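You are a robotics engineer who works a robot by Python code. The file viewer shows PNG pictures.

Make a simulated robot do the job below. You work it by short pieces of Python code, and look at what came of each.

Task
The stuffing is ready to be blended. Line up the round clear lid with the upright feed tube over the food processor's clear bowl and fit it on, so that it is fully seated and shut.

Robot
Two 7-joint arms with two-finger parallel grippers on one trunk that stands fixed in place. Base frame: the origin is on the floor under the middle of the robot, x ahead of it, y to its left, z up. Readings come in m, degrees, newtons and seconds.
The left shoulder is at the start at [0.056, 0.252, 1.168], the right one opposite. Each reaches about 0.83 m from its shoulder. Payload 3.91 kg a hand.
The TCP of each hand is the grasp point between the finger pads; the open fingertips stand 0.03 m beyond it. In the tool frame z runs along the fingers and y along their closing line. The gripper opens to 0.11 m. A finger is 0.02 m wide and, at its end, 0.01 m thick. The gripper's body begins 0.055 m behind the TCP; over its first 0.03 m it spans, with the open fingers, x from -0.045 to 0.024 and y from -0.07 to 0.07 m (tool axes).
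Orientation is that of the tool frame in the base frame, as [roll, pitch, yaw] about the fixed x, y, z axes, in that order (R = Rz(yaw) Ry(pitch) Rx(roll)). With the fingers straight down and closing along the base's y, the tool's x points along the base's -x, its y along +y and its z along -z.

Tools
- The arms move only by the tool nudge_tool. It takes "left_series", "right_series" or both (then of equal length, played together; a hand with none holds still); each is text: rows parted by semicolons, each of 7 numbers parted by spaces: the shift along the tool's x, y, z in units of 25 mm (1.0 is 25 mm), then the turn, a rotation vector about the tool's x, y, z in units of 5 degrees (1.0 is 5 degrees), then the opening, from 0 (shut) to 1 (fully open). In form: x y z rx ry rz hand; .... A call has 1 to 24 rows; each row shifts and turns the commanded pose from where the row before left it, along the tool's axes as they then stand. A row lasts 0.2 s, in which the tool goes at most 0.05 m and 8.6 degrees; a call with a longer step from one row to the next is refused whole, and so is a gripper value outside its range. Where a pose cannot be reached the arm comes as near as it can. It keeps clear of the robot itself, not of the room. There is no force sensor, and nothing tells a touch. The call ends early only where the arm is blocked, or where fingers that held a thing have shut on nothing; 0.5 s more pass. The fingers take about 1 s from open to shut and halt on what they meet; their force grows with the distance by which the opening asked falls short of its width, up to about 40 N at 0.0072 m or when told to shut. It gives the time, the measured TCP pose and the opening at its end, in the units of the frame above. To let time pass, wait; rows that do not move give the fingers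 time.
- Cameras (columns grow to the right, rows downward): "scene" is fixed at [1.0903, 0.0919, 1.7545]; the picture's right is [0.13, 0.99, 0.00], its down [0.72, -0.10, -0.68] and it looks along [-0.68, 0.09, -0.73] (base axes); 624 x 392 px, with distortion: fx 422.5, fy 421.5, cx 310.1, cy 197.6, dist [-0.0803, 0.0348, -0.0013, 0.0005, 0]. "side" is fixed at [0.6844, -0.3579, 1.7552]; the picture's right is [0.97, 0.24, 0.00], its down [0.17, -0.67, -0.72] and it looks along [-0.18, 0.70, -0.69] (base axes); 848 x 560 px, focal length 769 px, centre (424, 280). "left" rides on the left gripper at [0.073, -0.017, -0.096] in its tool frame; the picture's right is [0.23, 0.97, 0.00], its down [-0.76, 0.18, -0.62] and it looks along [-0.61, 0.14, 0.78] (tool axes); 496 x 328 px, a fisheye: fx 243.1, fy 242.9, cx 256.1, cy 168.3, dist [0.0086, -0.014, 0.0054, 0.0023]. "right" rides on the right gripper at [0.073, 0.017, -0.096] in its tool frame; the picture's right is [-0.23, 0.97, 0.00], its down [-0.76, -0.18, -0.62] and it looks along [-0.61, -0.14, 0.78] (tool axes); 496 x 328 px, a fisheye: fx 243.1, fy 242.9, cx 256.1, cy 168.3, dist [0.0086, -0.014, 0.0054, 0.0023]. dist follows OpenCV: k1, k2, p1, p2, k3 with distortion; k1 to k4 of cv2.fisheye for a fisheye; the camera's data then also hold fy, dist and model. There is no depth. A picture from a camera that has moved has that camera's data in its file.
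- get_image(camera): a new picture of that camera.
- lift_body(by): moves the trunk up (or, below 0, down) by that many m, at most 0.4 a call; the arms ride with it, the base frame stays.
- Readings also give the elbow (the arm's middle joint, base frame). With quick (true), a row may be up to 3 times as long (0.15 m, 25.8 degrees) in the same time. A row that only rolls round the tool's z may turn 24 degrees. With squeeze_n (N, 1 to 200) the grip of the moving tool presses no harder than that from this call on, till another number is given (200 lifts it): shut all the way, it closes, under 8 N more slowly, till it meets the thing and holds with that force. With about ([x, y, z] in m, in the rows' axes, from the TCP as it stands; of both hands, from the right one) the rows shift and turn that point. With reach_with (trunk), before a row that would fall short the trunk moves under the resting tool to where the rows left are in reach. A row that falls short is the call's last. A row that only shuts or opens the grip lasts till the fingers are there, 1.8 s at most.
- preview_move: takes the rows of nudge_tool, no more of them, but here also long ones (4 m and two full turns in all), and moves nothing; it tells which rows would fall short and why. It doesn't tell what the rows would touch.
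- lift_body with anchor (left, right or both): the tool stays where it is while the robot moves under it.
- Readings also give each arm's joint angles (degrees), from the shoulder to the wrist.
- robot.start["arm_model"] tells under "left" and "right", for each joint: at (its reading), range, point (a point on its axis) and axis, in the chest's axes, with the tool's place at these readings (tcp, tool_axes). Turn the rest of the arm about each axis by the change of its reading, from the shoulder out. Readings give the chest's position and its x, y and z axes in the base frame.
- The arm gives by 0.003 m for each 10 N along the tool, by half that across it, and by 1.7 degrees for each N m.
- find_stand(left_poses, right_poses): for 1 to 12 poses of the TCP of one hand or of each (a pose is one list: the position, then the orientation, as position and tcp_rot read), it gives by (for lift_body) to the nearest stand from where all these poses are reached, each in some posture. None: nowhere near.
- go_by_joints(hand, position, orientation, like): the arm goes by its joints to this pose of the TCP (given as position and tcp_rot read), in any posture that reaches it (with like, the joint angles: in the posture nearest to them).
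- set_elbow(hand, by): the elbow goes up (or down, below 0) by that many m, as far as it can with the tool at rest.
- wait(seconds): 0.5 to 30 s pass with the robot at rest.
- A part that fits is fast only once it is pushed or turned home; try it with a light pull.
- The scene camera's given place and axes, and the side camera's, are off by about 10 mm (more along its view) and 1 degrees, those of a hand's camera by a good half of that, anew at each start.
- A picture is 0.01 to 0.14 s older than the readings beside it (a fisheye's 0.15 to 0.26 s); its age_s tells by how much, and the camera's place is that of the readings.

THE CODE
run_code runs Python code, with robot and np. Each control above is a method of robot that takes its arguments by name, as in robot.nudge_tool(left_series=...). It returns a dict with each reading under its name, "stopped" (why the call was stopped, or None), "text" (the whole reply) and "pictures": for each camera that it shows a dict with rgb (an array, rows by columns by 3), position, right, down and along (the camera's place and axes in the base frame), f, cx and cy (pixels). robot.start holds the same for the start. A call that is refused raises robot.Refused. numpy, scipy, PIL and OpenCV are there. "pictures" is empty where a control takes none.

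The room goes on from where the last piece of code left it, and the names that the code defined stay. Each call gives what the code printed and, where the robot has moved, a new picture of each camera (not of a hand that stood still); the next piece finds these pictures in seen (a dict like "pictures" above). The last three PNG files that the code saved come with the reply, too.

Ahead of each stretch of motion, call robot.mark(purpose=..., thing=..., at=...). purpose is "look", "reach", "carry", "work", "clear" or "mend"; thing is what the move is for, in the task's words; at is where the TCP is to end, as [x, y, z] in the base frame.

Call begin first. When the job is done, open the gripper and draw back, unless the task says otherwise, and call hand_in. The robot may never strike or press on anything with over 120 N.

Request:
begin()

```text
The code runs in /workdir/runs/start0.
time: 0.0
left_position: [0.3423, 0.2652, 1.3465]
left_tcp_rot: [-180.0, 0.1, -179.9]
left_gripper_width: 0.11
left_joint angles: [12.9, 139.0, 50.9, 97.9, -35.0, 106.1, -135.7]
left_elbow: [0.1238, 0.4551, 1.4238]
right_position: [0.3644, -0.0152, 1.3133]
right_tcp_rot: [179.9, 0.0, -180.0]
right_gripper_width: 0.11
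right_joint angles: [146.8, 10.3, -70.4, 84.3, 123.4, -115.2, 87.4]
right_elbow: [0.3268, -0.2857, 1.3562]
trunk travel left (down, up): [-0.429, 0.086]
chest position: [0.0376, -0.0001, 1.177]
chest axes: [[0.9164, 0.0004, -0.4004], [-0.0004, 1.0, 0.0], [0.4004, 0.0002, 0.9164]]
at 0 s; pictures: scene, right, left, side
```

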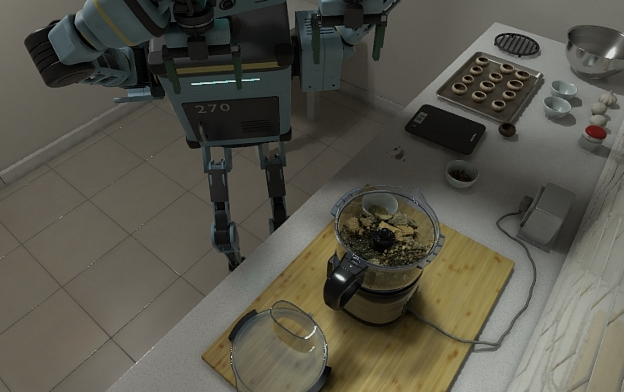

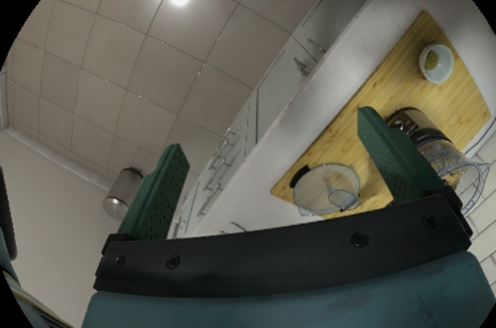

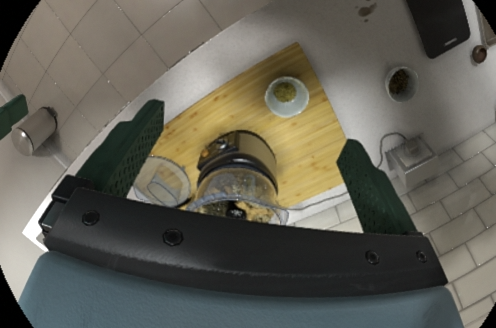

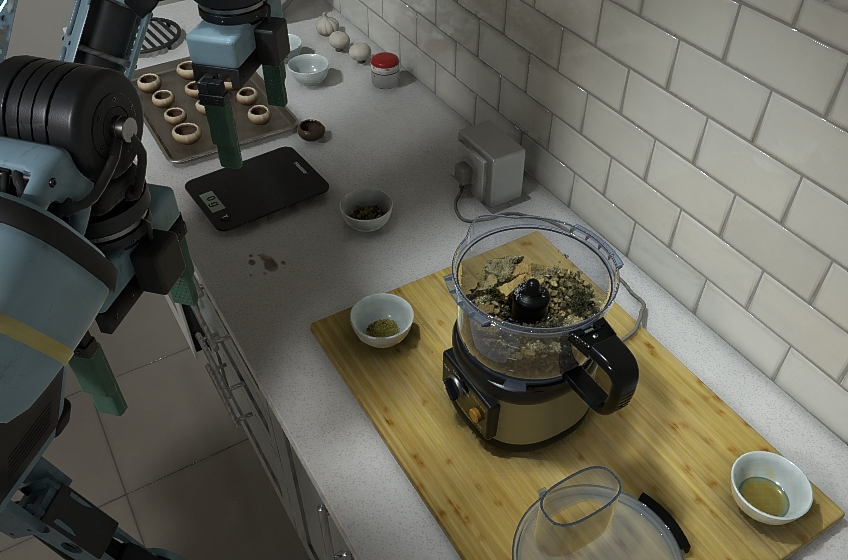

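```python
from PIL import Image
import cv2
S=robot.start
print(S.keys())
for k,p in S['pictures'].items():
    print(k,{a:b for a,b in p.items() if a!='rgb'})
print(S['arm_model'])
def crop(p,box,s,name):
    im=Image.fromarray(p['rgb'] if isinstance(p,dict) else p).crop(box)
    im=im.resize((int(im.width*s),int(im.height*s)),Image.BICUBIC); im.save(name)
P=S['pictures']
crop(P['side'],(420,190,680,460),4,'a.png')
crop(P['scene'],(190,160,470,392),4,'b.png')
crop(P['side'],(490,440,730,560),5,'c.png')
```

```text
dict_keys(['stopped', 'text', 'time', 'left_position', 'left_tcp_rot', 'left_gripper_width', 'left_joint angles', 'left_elbow', 'right_position', 'right_tcp_rot', 'right_gripper_width', 'right_joint angles', 'right_elbow', 'trunk travel left (down, up)', 'chest position', 'chest axes', 'pictures', 'arm_model'])
scene {'position': array([1.0903, 0.0919, 1.7545]), 'right': array([0.1305, 0.9914, 0.    ]), 'down': array([ 0.7247, -0.0954, -0.6825]), 'along': array([-0.6766,  0.0891, -0.7309]), 'f': 422.5, 'cx': 310.1, 'cy': 197.6, 'fy': 421.5, 'dist': array([-0.0803,  0.0348, -0.0013,  0.0005,  0.    ]), 'model': 'radial', 'age_s': 0.085}
right {'position': array([0.2915, 0.0028, 1.4088]), 'right': array([2.273e-01, 9.738e-01, 5.000e-04]), 'down': array([ 0.7614, -0.178 ,  0.6234]), 'along': array([ 0.6071, -0.1414, -0.7819]), 'f': 243.1, 'cx': 256.1, 'cy': 168.3, 'fy': 242.9, 'dist': array([ 0.0086, -0.014 ,  0.0054,  0.0023]), 'model': 'fisheye', 'age_s': 0.213}
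left {'position': array([0.2685, 0.2475, 1.4418]), 'right': array([-0.2275,  0.9738, -0.0017]), 'down': array([0.7605, 0.1788, 0.6243]), 'along': array([ 0.6082,  0.1408, -0.7812]), 'f': 243.1, 'cx': 256.1, 'cy': 168.3, 'fy': 242.9, 'dist': array([ 0.0086, -0.014 ,  0.0054,  0.0023]), 'model': 'fisheye', 'age_s': 0.163}
side {'position': array([ 0.6844, -0.3579,  1.7552]), 'right': array([0.9703, 0.2418, 0.    ]), 'down': array([ 0.1667, -0.6688, -0.7245]), 'along': array([-0.1752,  0.703 , -0.6893]), 'f': 769.3, 'cx': 424.0, 'cy': 280.0, 'age_s': 0.092}
{'left': {'at': [12.89, 138.99, 50.89, 97.91, -35.0, 106.06, -135.7], 'range': [[-66.0, 170.0], [-23.0, 147.0], [-147.0, 147.0], [2.0, 144.0], [-164.0, 164.0], [-115.0, 115.0], [-172.0, 172.0]], 'point': [[0.02, 0.182, 0.0], [0.02, 0.252, 0.0], [0.0032, 0.3175, 0.0734], [-0.021, 0.4528, 0.2639], [0.0272, 0.404, 0.3405], [0.1357, 0.264, 0.4512], [0.1578, 0.264, 0.4008]], 'axis': [[0.0, -1.0, 0.0], [0.9748, 0.0, 0.2231], [0.1684, -0.6561, -0.7356], [0.8487, 0.4761, -0.2303], [-0.5197, 0.6702, -0.5298], [0.6391, 0.7165, 0.2795], [-0.4011, 0.0004, 0.916]], 'slides': [False, False, False, False, False, False, False], 'tcp': [0.2119, 0.2639, 0.2771], 'tool_axes': [[-0.916, -0.0011, -0.4011], [-0.0008, 1.0, -0.0009], [0.4011, -0.0004, -0.916]]}, 'right': {'at': [146.76, 10.35, -70.38, 84.3, 123.4, -115.16, 87.44], 'range': [[-66.0, 170.0], [-23.0, 147.0], [-147.0, 147.0], [2.0, 144.0], [-164.0, 164.0], [-115.0, 115.0], [-172.0, 172.0]], 'point': [[0.02, -0.182, 0.0], [0.02, -0.252, 0.0], [0.0738, -0.2699, 0.0821], [0.1938, -0.284, 0.2836], [0.1973, -0.2032, 0.3471], [0.1694, -0.0143, 0.4318], [0.1914, -0.0143, 0.3814]], 'axis': [[0.0, -1.0, 0.0], [0.8364, 0.0, -0.5481], [0.5392, -0.1796, 0.8228], [-0.8209, -0.3304, 0.4658], [-0.1337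, 0.9042, 0.4057], [0.9154, -0.0442, 0.4001], [0.4005, 0.0, -0.9163]], 'slides': [False, False, False, False, False, False, False], 'tcp': [0.2455, -0.0143, 0.2577], 'tool_axes': [[-0.9163, -0.0004, -0.4005], [-0.0004, 1.0, -0.0001], [0.4005, 0.0, -0.9163]]}}
at 0 s; pictures: a.png, b.png, c.png
```

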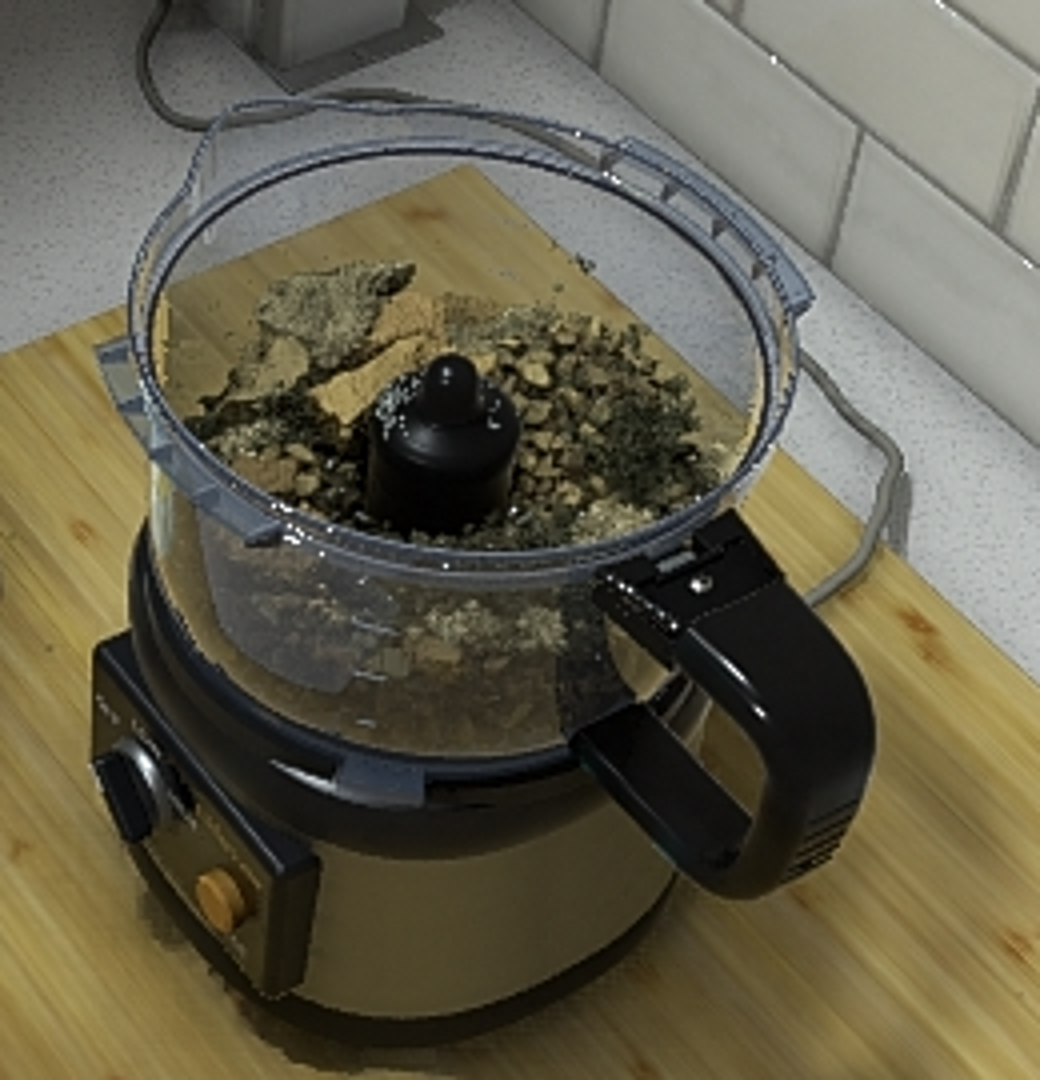

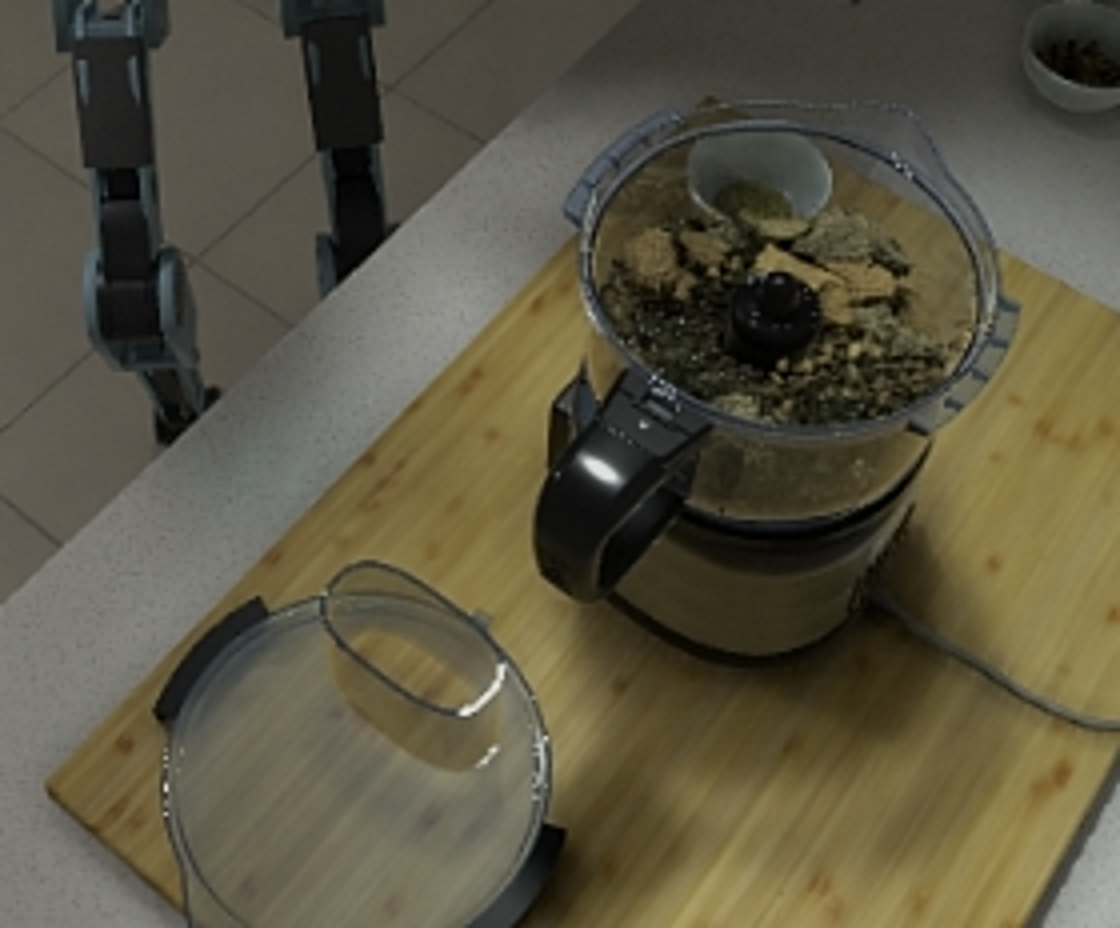

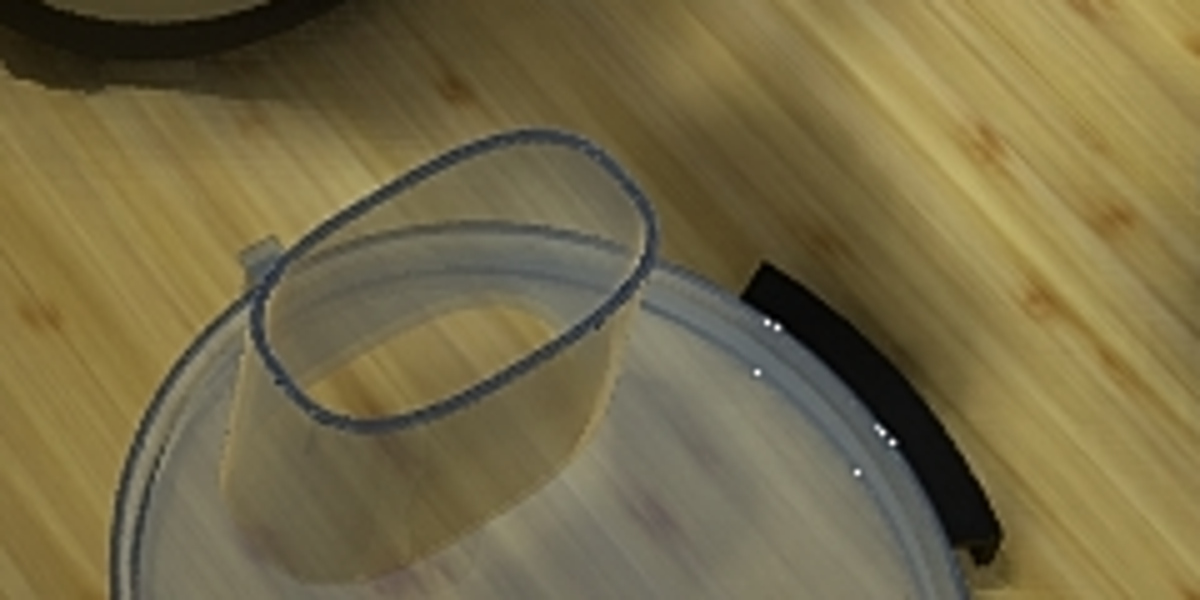

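```python
from scipy.spatial.transform import Rotation as Rot
from scipy.optimize import least_squares
def getp(cam):
    r=robot.get_image(camera=cam)
    return r['pictures'][cam]
def avg(cam,n=8):
    ps=[getp(cam) for i in range(n)]
    p=dict(ps[-1]); p['flt']=np.mean([q['rgb'].astype(float) for q in ps],0); p['rgb']=np.clip(p['flt']+.5,0,255).astype(np.uint8)
    p['sd']=np.std([q['rgb'].astype(float) for q in ps],0).mean()
    return p
A0={c:avg(c,6) for c in ['scene','side','left','right']}
print({c:A0[c]['sd'] for c in A0})
def crop(p,box,s,name,gamma=1.0,grid=0):
    a=p['rgb'] if isinstance(p,dict) else p
    a=(255*(a/255.)**gamma).astype(np.uint8)
    im=Image.fromarray(a).crop(box)
    im=im.resize((int(im.width*s),int(im.height*s)),Image.LANCZOS)
    if name: im.save(name)
    return im
crop(A0['right'],(270,140,390,240),9,'a.png',0.8)
crop(A0['scene'],(215,285,345,392),9,'b.png',0.8)
crop(A0['left'],(120,110,310,240),6,'c.png',0.8)
```

```text
{'scene': np.float64(0.6625209493650985), 'side': np.float64(0.6785683477425151), 'left': np.float64(4.99508893052966), 'right': np.float64(3.911376605968945)}
at 0 s; pictures: a.png, b.png, c.png
```

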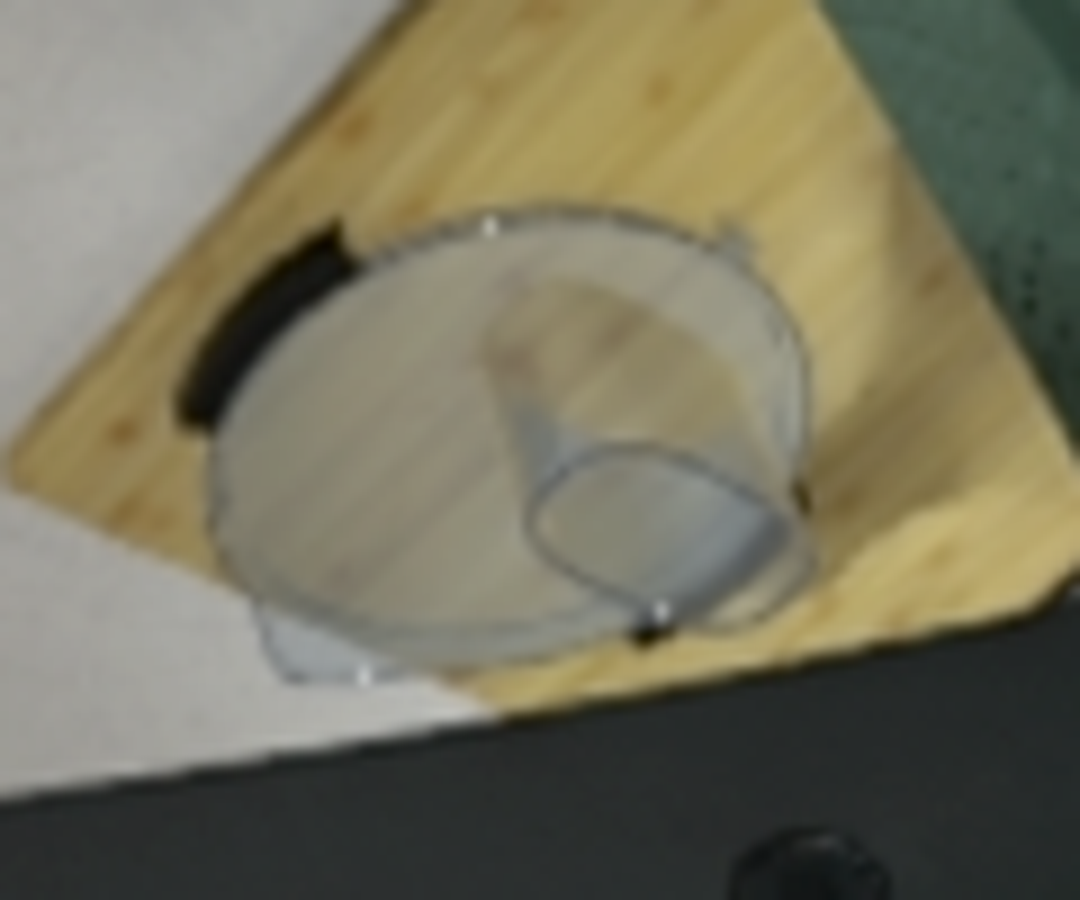

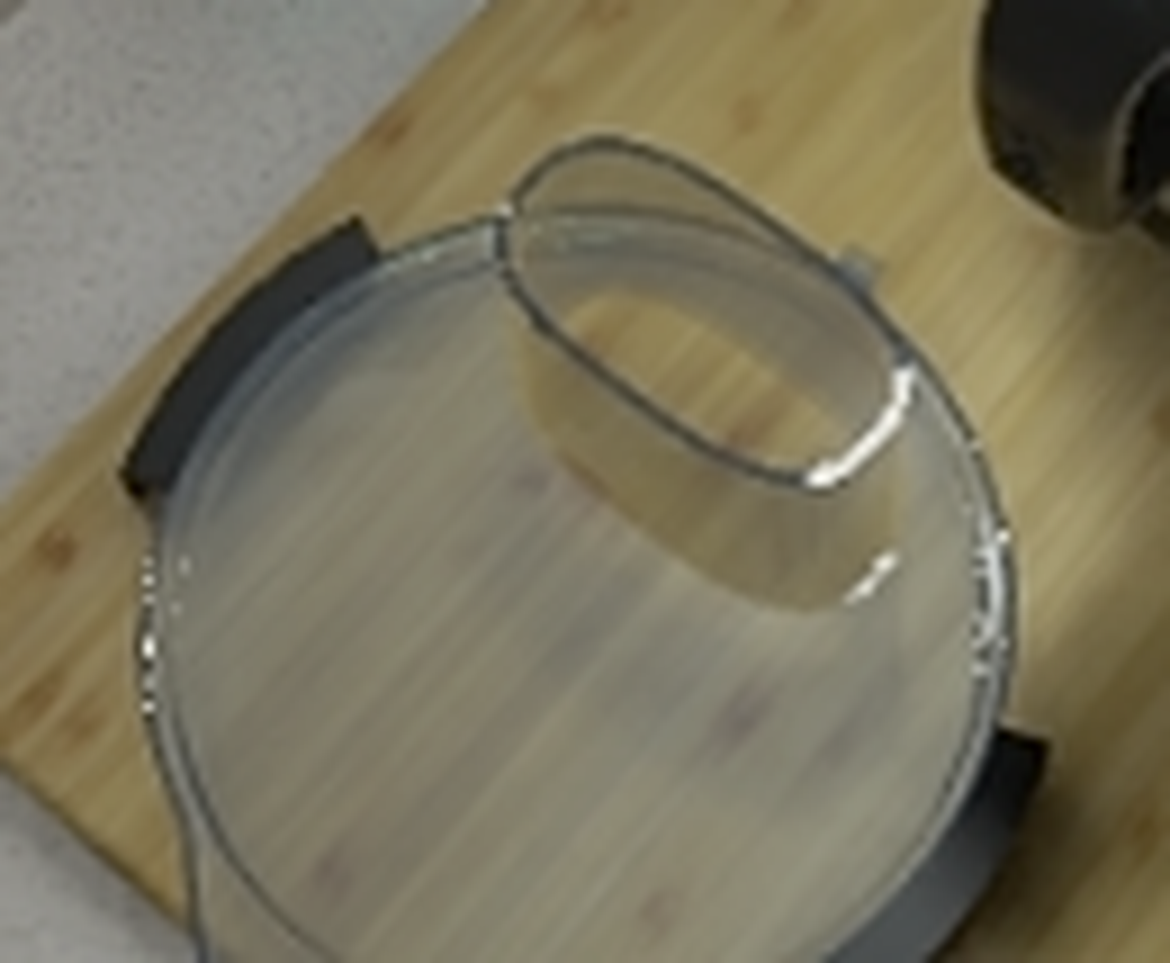

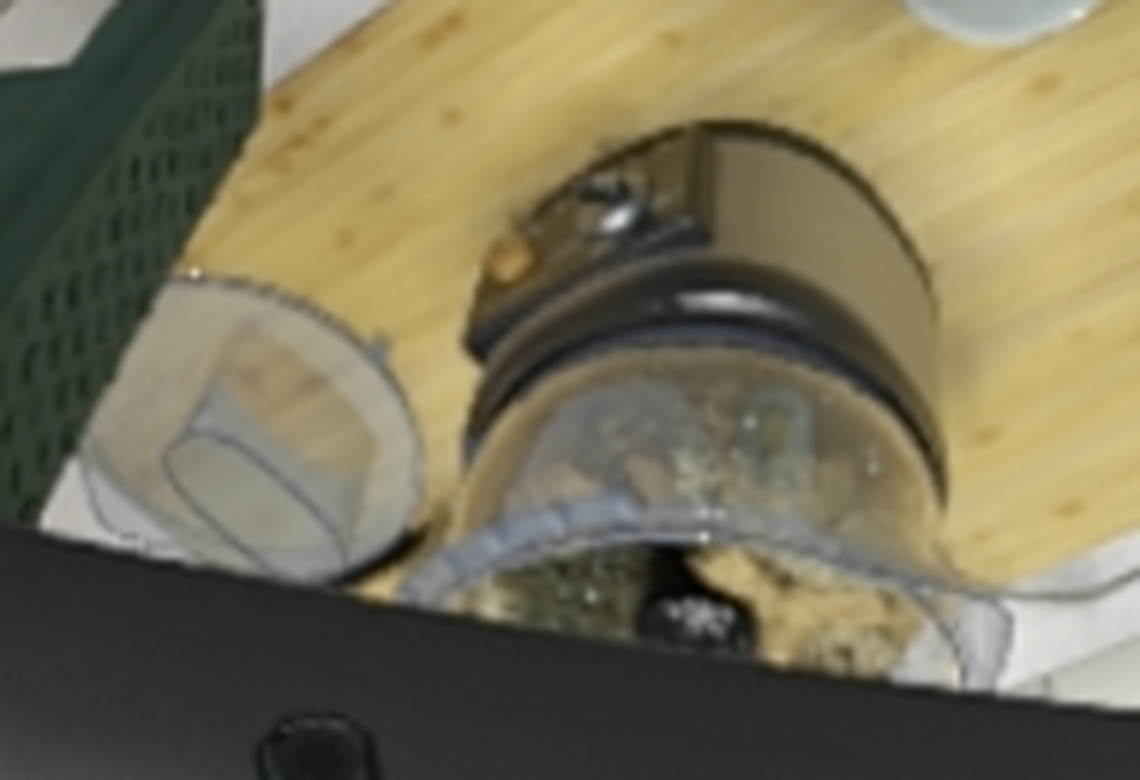

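```python
np.set_printoptions(precision=4,suppress=True,linewidth=150)
def camR(p):
    R=np.array([p['right'],p['down'],p['along']],float).T
    u,s,vt=np.linalg.svd(R); return u@vt
def proj(p,X):
    X=np.atleast_2d(np.array(X,float)); Xc=(X-p['position'])@camR(p)
    fx=p['f']; fy=p.get('fy',fx); m=p.get('model')
    if m=='fisheye':
        r=np.hypot(Xc[:,0],Xc[:,1])+1e-12; th=np.arctan2(r,Xc[:,2]); k=p['dist']
        td=th*(1+k[0]*th**2+k[1]*th**4+k[2]*th**6+k[3]*th**8)
        x=Xc[:,0]/r*td; y=Xc[:,1]/r*td
    else:
        x=Xc[:,0]/Xc[:,2]; y=Xc[:,1]/Xc[:,2]
        if m=='radial':
            k1,k2,p1,p2,k3=p['dist']; r2=x*x+y*y; d=1+k1*r2+k2*r2**2+k3*r2**3
            x,y=x*d+2*p1*x*y+p2*(r2+2*x*x), y*d+p1*(r2+2*y*y)+2*p2*x*y
    return np.stack([fx*x+p['cx'],fy*y+p['cy']],1)
def ray(p,uv):
    uv=np.atleast_2d(np.array(uv,float)); fx=p['f']; fy=p.get('fy',fx); m=p.get('model')
    x=(uv[:,0]-p['cx'])/fx; y=(uv[:,1]-p['cy'])/fy
    if m=='fisheye':
        td=np.hypot(x,y)+1e-12; th=td.copy(); k=p['dist']
        for i in range(30): th=td/(1+k[0]*th**2+k[1]*th**4+k[2]*th**6+k[3]*th**8)
        d=np.stack([np.sin(th)*x/td,np.sin(th)*y/td,np.cos(th)],1)
    else:
        if m=='radial':
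            k1,k2,p1,p2,k3=p['dist']; x0,y0=x.copy(),y.copy()
            for i in range(30):
                r2=x*x+y*y; dd=1+k1*r2+k2*r2**2+k3*r2**3
                x,y=(x0-2*p1*x*y-p2*(r2+2*x*x))/dd,(y0-p1*(r2+2*y*y)-2*p2*x*y)/dd
        d=np.stack([x,y,np.ones_like(x)],1); d/=np.linalg.norm(d,axis=1)[:,None]
    return d@camR(p).T
def onz(p,uv,z):
    d=ray(p,uv); t=(z-p['position'][2])/d[:,2]; return p['position']+d*t[:,None]
def tri(obs):
    A=np.zeros((3,3)); b=np.zeros(3)
    for p,uv in obs:
        d=ray(p,uv)[0]; M=np.eye(3)-np.outer(d,d); A+=M; b+=M@p['position']
    X=np.linalg.solve(A,b)
    return X,[np.round(proj(p,X)[0]-uv,1) for p,uv in obs]
sc,sd,lf,rt=A0['scene'],A0['side'],A0['left'],A0['right']
print('board corner near',tri([(sc,(201.5,357)),(rt,(270.5,191.5))]))
print('board corner',tri([(sd,(311,324)),(lf,(298,41)),(rt,(424,10))]))
print('board corner',tri([(sd,(537,231)),(sc,(514,262))]))
print('spindle',tri([(sd,(532.5,283)),(sc,(385,232))]))
print('handle dot',tri([(sd,(595,335.5)),(sc,(350.3,266))]))
print('key',tri([(sd,(542,490)),(sc,(310,314)),(rt,(351,166)),(lf,(183,167.5))]))
def ortho(p,z,x0,x1,y0,y1,res=0.0005):
    xs=np.arange(x0,x1,res); ys=np.arange(y0,y1,res)
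    X,Y=np.meshgrid(xs,ys,indexing='ij')
    uv=proj(p,np.stack([X.ravel(),Y.ravel(),np.full(X.size,z)],1)).astype(np.float32)
    return cv2.remap(p['rgb'],uv[:,0].reshape(X.shape),uv[:,1].reshape(X.shape),cv2.INTER_CUBIC)
crop(sc,(0,0,624,392),2.5,'a.png',0.7); crop(sd,(0,0,848,560),2,'b.png',0.7); crop(rt,(0,0,496,328),3,'c.png',0.8)
```

```text
board corner near (array([ 0.7388, -0.0692,  0.9449]), [array([ 3.9, -0.3]), array([-2.6,  0.9])])
board corner (array([0.3292, 0.3532, 0.9272]), [array([-4.3,  0.2]), array([1.6, 3.6]), array([-1.6, -0.4])])
board corner (array([0.6264, 0.6144, 0.9636]), [array([-2. , -4.7]), array([-1.7,  3.2])])
spindle (array([0.648 , 0.2817, 1.1598]), [array([-2.5, -5.2]), array([-1.7,  3.2])])
handle dot (array([0.7215, 0.2028, 1.176 ]), [array([-3.3, -5.8]), array([-2.1,  3.6])])
key (array([0.6896, 0.1471, 0.9587]), [array([-9.7, -5.4]), array([1.3, 4.3]), array([-1.7,  1. ]), array([-0.3,  1.1])])
at 0 s; pictures: a.png, b.png, c.png
```

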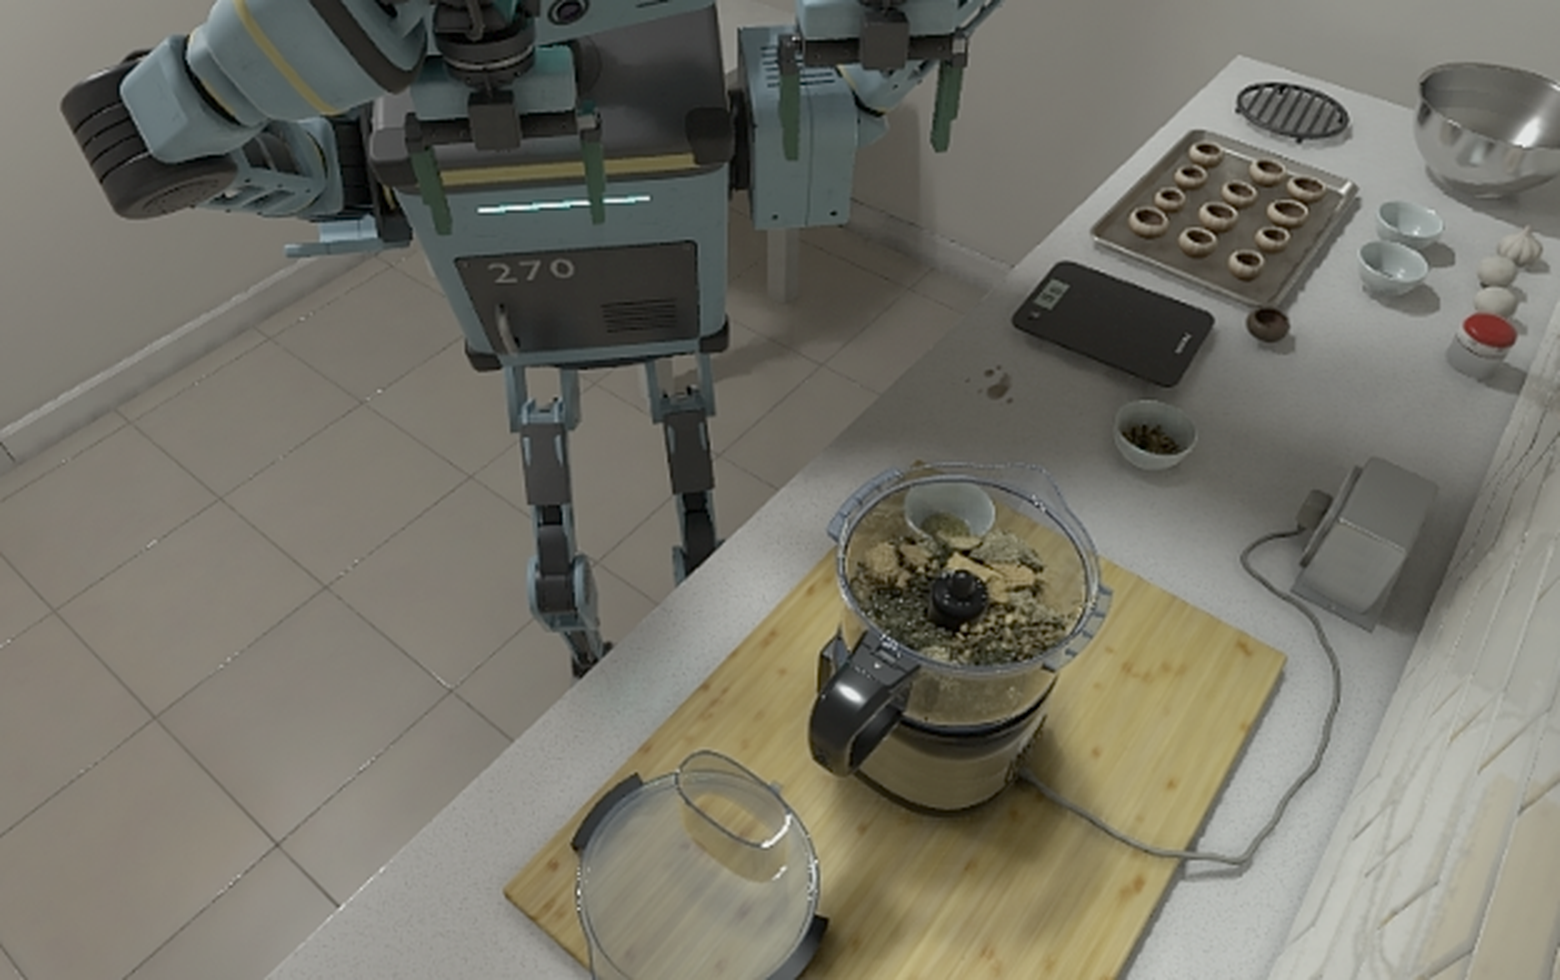

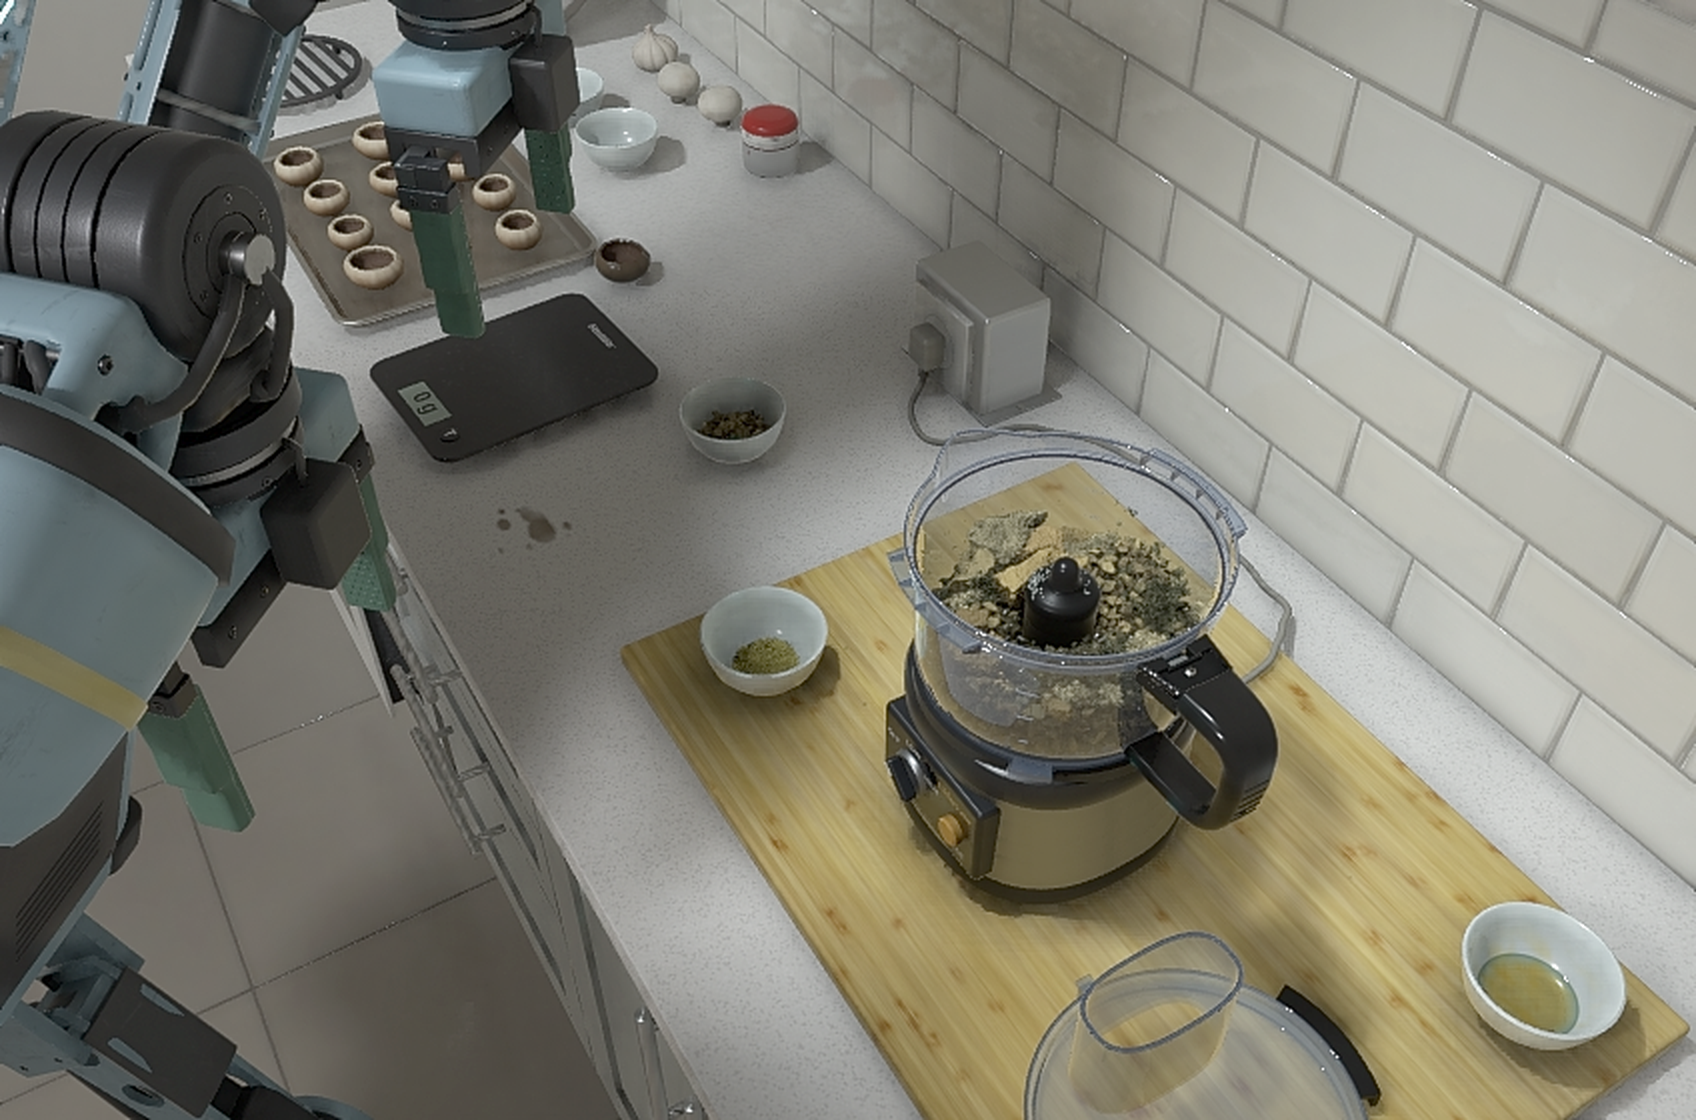

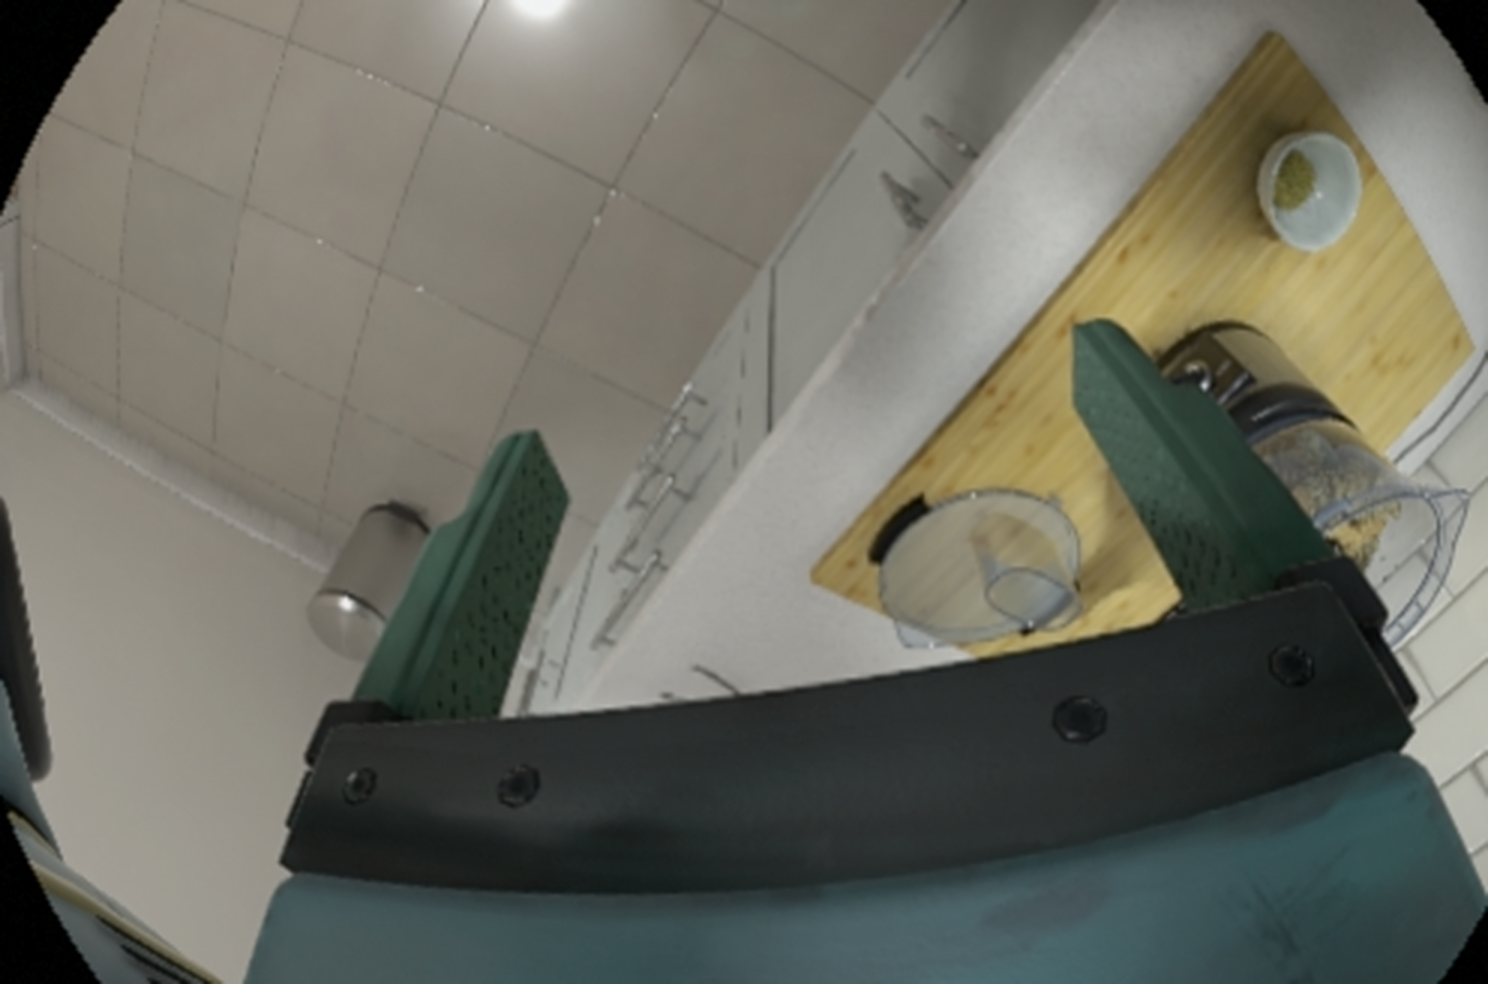

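```python
from PIL import ImageDraw
Z=0.94
ims=[ortho(p,Z,0.28,1.08,-0.12,0.68,0.001) for p in (sc,sd,lf,rt)]
Image.fromarray(np.hstack(ims[:2])).save('a.png');Image.fromarray(np.hstack(ims[2:])).save('b.png')
def tiles(items,name,h=12,s=14,cols=4,gamma=0.7,marks=None):
    W=2*h*s; rows=(len(items)+cols-1)//cols
    out=Image.new('RGB',(cols*(W+4),rows*(W+4)))
    for i,(p,uv) in enumerate(items):
        u,v=uv
        g=(np.arange(W)+.5)/s-h
        U,V=np.meshgrid(u+g,v+g)
        a=cv2.remap(p['rgb'],U.astype(np.float32),V.astype(np.float32),cv2.INTER_CUBIC)
        im=Image.fromarray((255*(a/255.)**gamma).astype(np.uint8)); d=ImageDraw.Draw(im)
        c=W/2
        for a0,a1 in((-14,-4),(4,14)):
            d.line([c+a0,c,c+a1,c],fill=(255,0,0)); d.line([c,c+a0,c,c+a1],fill=(255,0,0))
        d.text((2,2),f"{i}: {u:.1f},{v:.1f}",fill=(255,0,255))
        if marks and marks[i] is not None:
            for q in marks[i]:
                x,y=(q[0]-u)*s+c,(q[1]-v)*s+c; d.ellipse([x-2,y-2,x+2,y+2],fill=(255,255,0))
        out.paste(im,((i%cols)*(W+4),(i//cols)*(W+4)))
    out.save(name)
def pose(r,h):
    return np.array(r[h+'_position'],float),Rot.from_euler('xyz',r[h+'_tcp_rot'],degrees=True).as_matrix()
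it=[];mk=[]
for cam in (sc,sd):
  for h in ('left','right'):
    t,R=pose(S,h)
    for sy in(-1,1):
        c=t+R@np.array([0,sy*0.06,0.03])
        it.append((cam,proj(cam,c)[0])); mk.append(proj(cam,[t+R@np.array([x,sy*y,0.03]) for x in(-.01,.01) for y in (.055,.065)]))
tiles(it,'c.png',h=24,s=8,marks=mk)
```

```text
at 0 s; pictures: a.png, b.png, c.png
```

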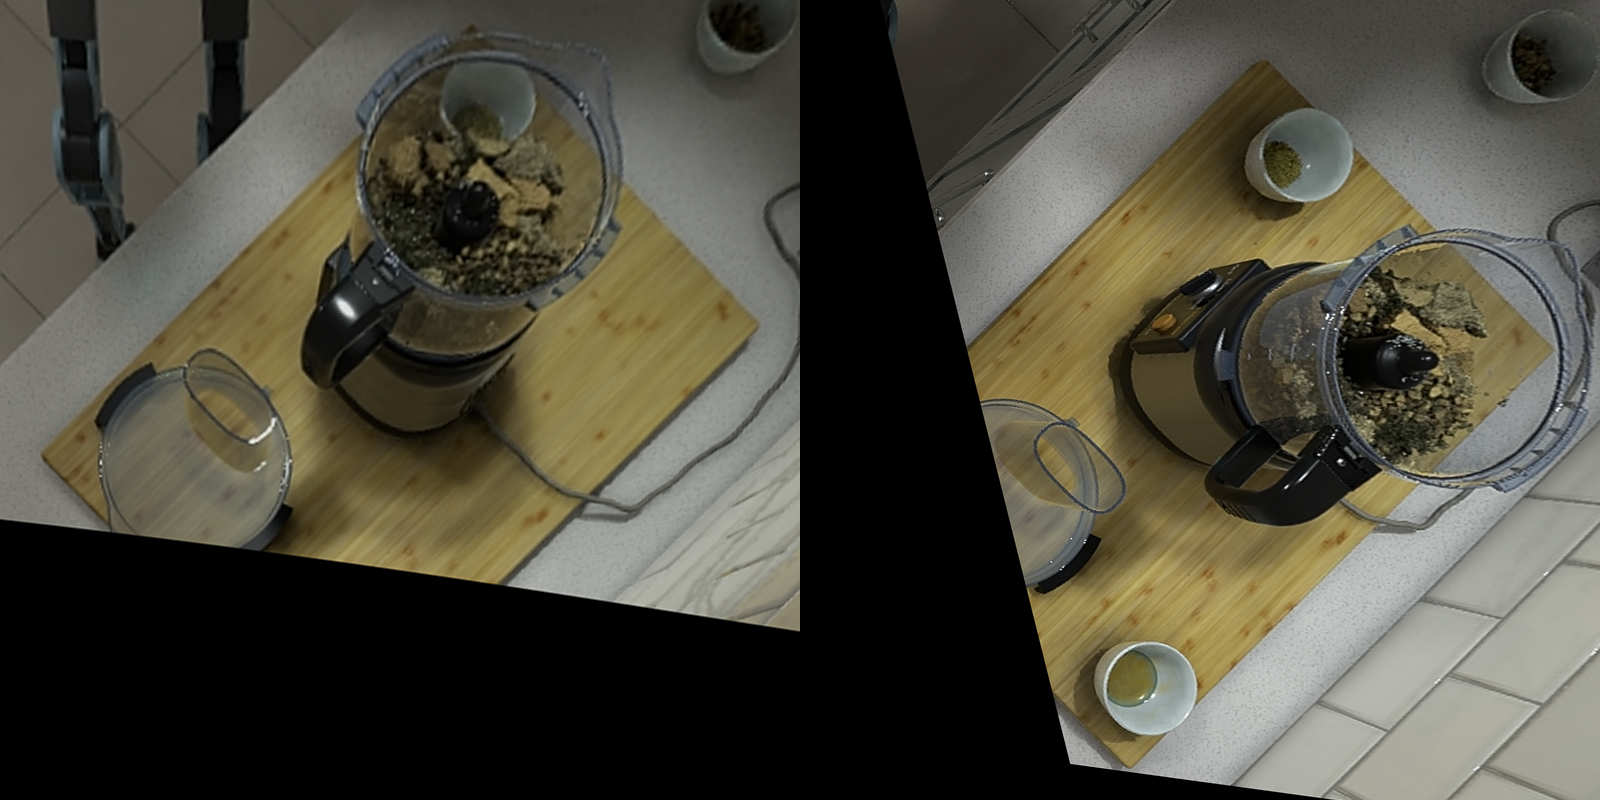

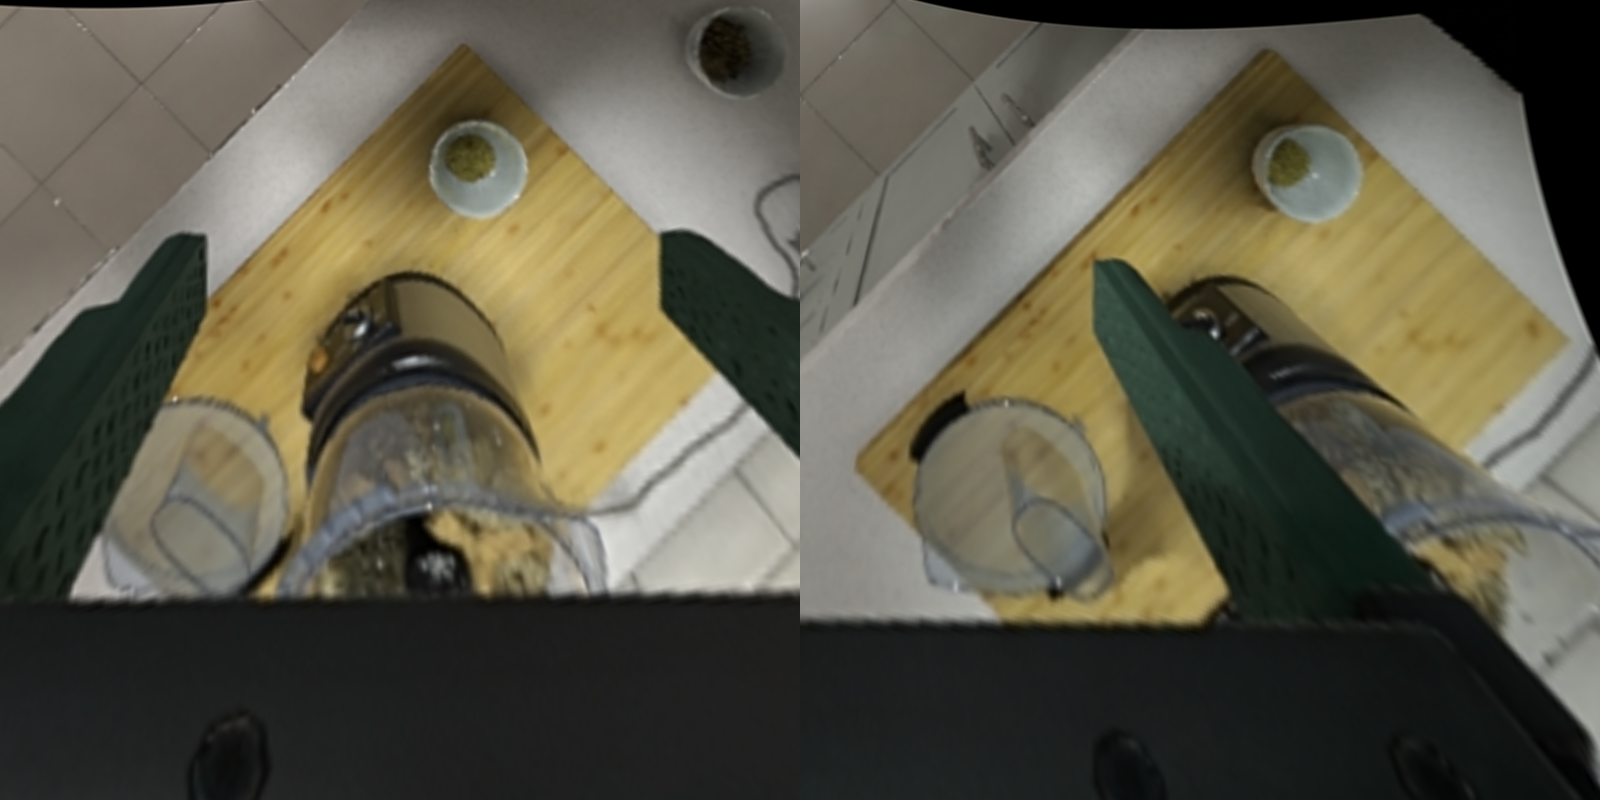

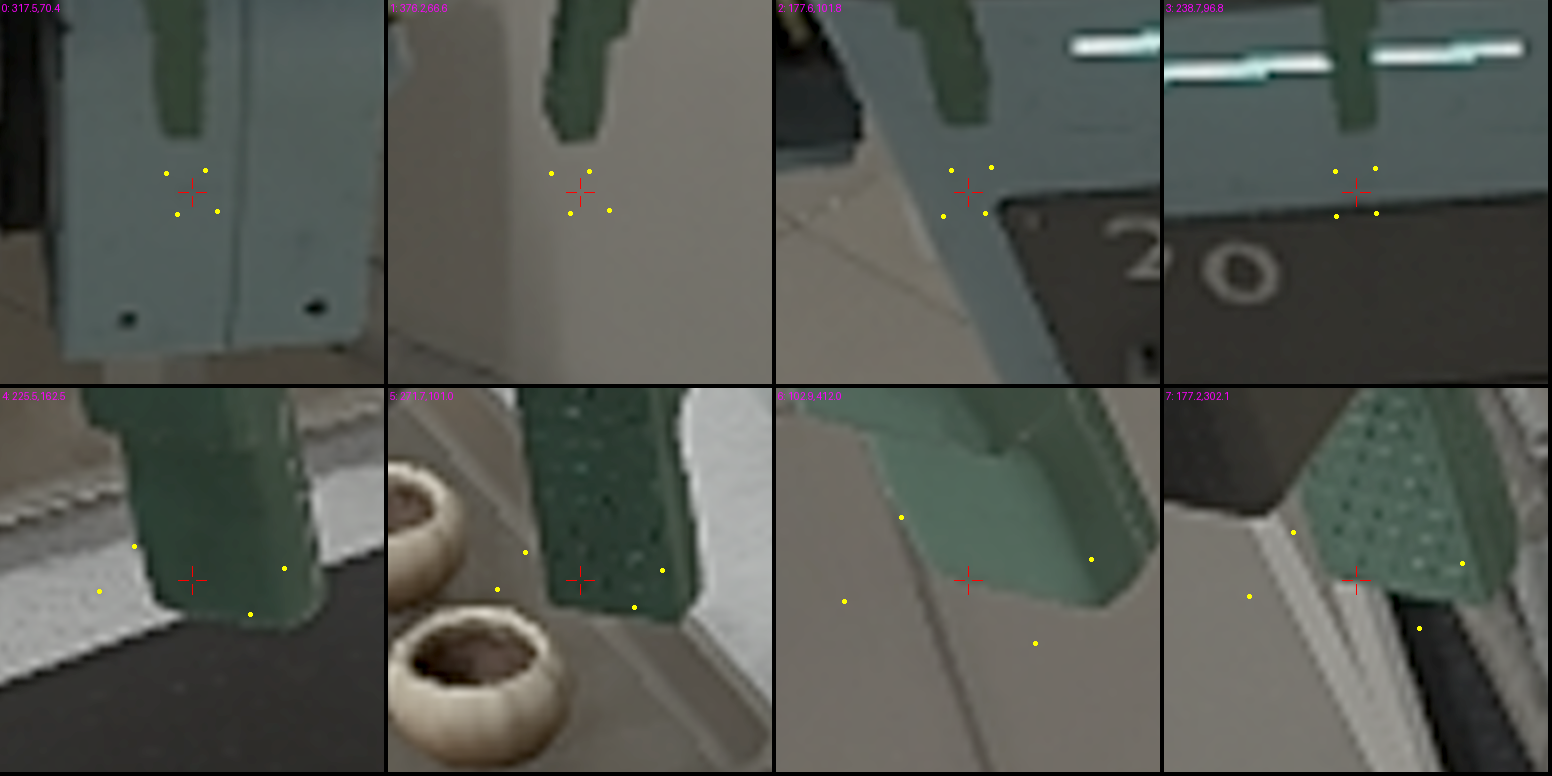

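```python
from scipy.ndimage import gaussian_filter
cams0={'scene':sc,'side':sd,'left':lf,'right':rt}
def hp(im,s1=2.0,s2=8):
    g=np.log(im[...,1].astype(np.float32)+10)
    return gaussian_filter(g,s1)-gaussian_filter(g,s2)
H={k:hp(im) for k,im in zip(cams0,ims)}
def wood(im):
    a=gaussian_filter(im.astype(float),(1,1,0)); return (a[...,0]>a[...,2]*1.45)&(a[...,0]>60)
Wd={k:wood(im) for k,im in zip(cams0,ims)}
off={'scene':(0,0),'side':(1,27),'left':(-1,17),'right':(10,22)}
def sub(r):
    _,mx,_,(x,y)=cv2.minMaxLoc(r)
    if not(0<x<r.shape[1]-1 and 0<y<r.shape[0]-1): return None
    dx=(r[y,x-1]-r[y,x+1])/(2*(r[y,x-1]-2*r[y,x]+r[y,x+1])); dy=(r[y-1,x]-r[y+1,x])/(2*(r[y-1,x]-2*r[y,x]+r[y+1,x]))
    return x+dx,y+dy,mx
seeds=[('scene',c) for c in [(327,189),(220,287),(289,276),(256,314),(66,430),(722,312),(607,315),(645,318),(546,394),(600,430),(521,528),(408,552),(683,383),(590,292),(275,245),(568,256),(208,320)]]+[('side',c) for c in [(369,250),(562,163),(447,603),(355,600),(460,215),(497,232)]]
tracks=[];hh=11;sr=14
for k,(c,r) in seeds:
    T=H[k][r-hh:r+hh+1,c-hh:c+hh+1]; tr={k:(c,r,1)}
    for k2 in H:
        if k2==k: continue
        c2=c-off[k][0]+off[k2][0]; r2=r-off[k][1]+off[k2][1]
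        m=sub(cv2.matchTemplate(H[k2][r2-hh-sr:r2+hh+sr+1,c2-hh-sr:c2+hh+sr+1],T,cv2.TM_CCOEFF_NORMED))
        if m and m[2]>0.8:
            x,y=c2-sr+m[0],r2-sr+m[1]
            if Wd[k2][int(y)-8:int(y)+8,int(x)-8:int(x)+8].mean()>0.9: tr[k2]=(x,y,m[2])
    print(k,(c,r),{a:(round(float(b[0]-c),1),round(float(b[1]-r),1),round(b[2],2)) for a,b in tr.items() if a!=k})
    if len(tr)>1: tracks.append({a:proj(cams0[a],[0.28+b[1]*.001,-0.12+b[0]*.001,Z])[0] for a,b in tr.items()})
items=[(sc,(595.8,131.7)),(sd,(384.6,59.5)),(sc,(398.3,155.5)),(sd,(270.2,264.8)),(lf,(365,11)),(sc,(350.3,266)),(sd,(595,335.3)),(sc,(472,137.5)),(sd,(300.5,167.2)),(lf,(451,40))]
t,R=pose(S,'left')
mk=[None]*len(items)
for h,cam in(('left',lf),('right',rt)):
    t,R=pose(S,h)
    for sy in(-1,1):
        items.append((cam,proj(cam,t+R@np.array([0,sy*.055,.03]))[0])); mk.append(proj(cam,[t+R@np.array([x,sy*y,0.03]) for x in(-.01,.01) for y in (.055,.065)]))
tiles(items[:10],'a.png',h=16,s=10,cols=5); tiles(items[10:],'b.png',h=24,s=8,marks=mk[10:])
```

```text
scene (327, 189) {'side': (-1.9, 30.2, 0.96), 'left': (-1.7, 19.5, 0.98), 'right': (7.6, 22.8, 0.9)}
scene (220, 287) {}
scene (289, 276) {'side': (-1.1, 28.1, 0.99), 'left': (-0.6, 18.3, 0.98)}
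scene (256, 314) {'side': (-1.2, 27.5, 0.98), 'left': (-0.3, 17.8, 0.99), 'right': (9.8, 20.1, 0.98)}
scene (66, 430) {}
scene (722, 312) {'side': (-4.9, 25.6, 0.99), 'right': (10.5, 18.3, 0.96)}
scene (607, 315) {'left': (-2.7, 13.1, 0.98), 'right': (9.6, 18.8, 0.97)}
scene (645, 318) {'left': (-3.7, 12.3, 0.93), 'right': (9.9, 18.4, 0.94)}
scene (546, 394) {'left': (-0.1, 12.0, 0.87)}
scene (600, 430) {'left': (-0.8, 11.8, 0.96)}
scene (521, 528) {'side': (-0.7, 22.3, 0.96)}
scene (408, 552) {}
scene (683, 383) {'left': (-9.3, 6.7, 0.88), 'right': (5.0, 13.1, 0.89)}
scene (590, 292) {}
scene (275, 245) {'side': (-1.0, 29.1, 0.96), 'left': (-1.0, 19.1, 0.96), 'right': (5.7, 23.5, 0.82)}
scene (568, 256) {}
scene (208, 320) {'side': (0.5, 27.1, 0.97), 'right': (10.8, 20.2, 0.97)}
side (369, 250) {'left': (0.7, -11.0, 0.96), 'right': (10.0, -7.1, 0.96)}
side (562, 163) {}
side (447, 603) {}
side (355, 600) {'right': (13.1, -4.8, 0.93)}
side (460, 215) {}
side (497, 232) {}
at 0 s; pictures: a.png, b.png
```

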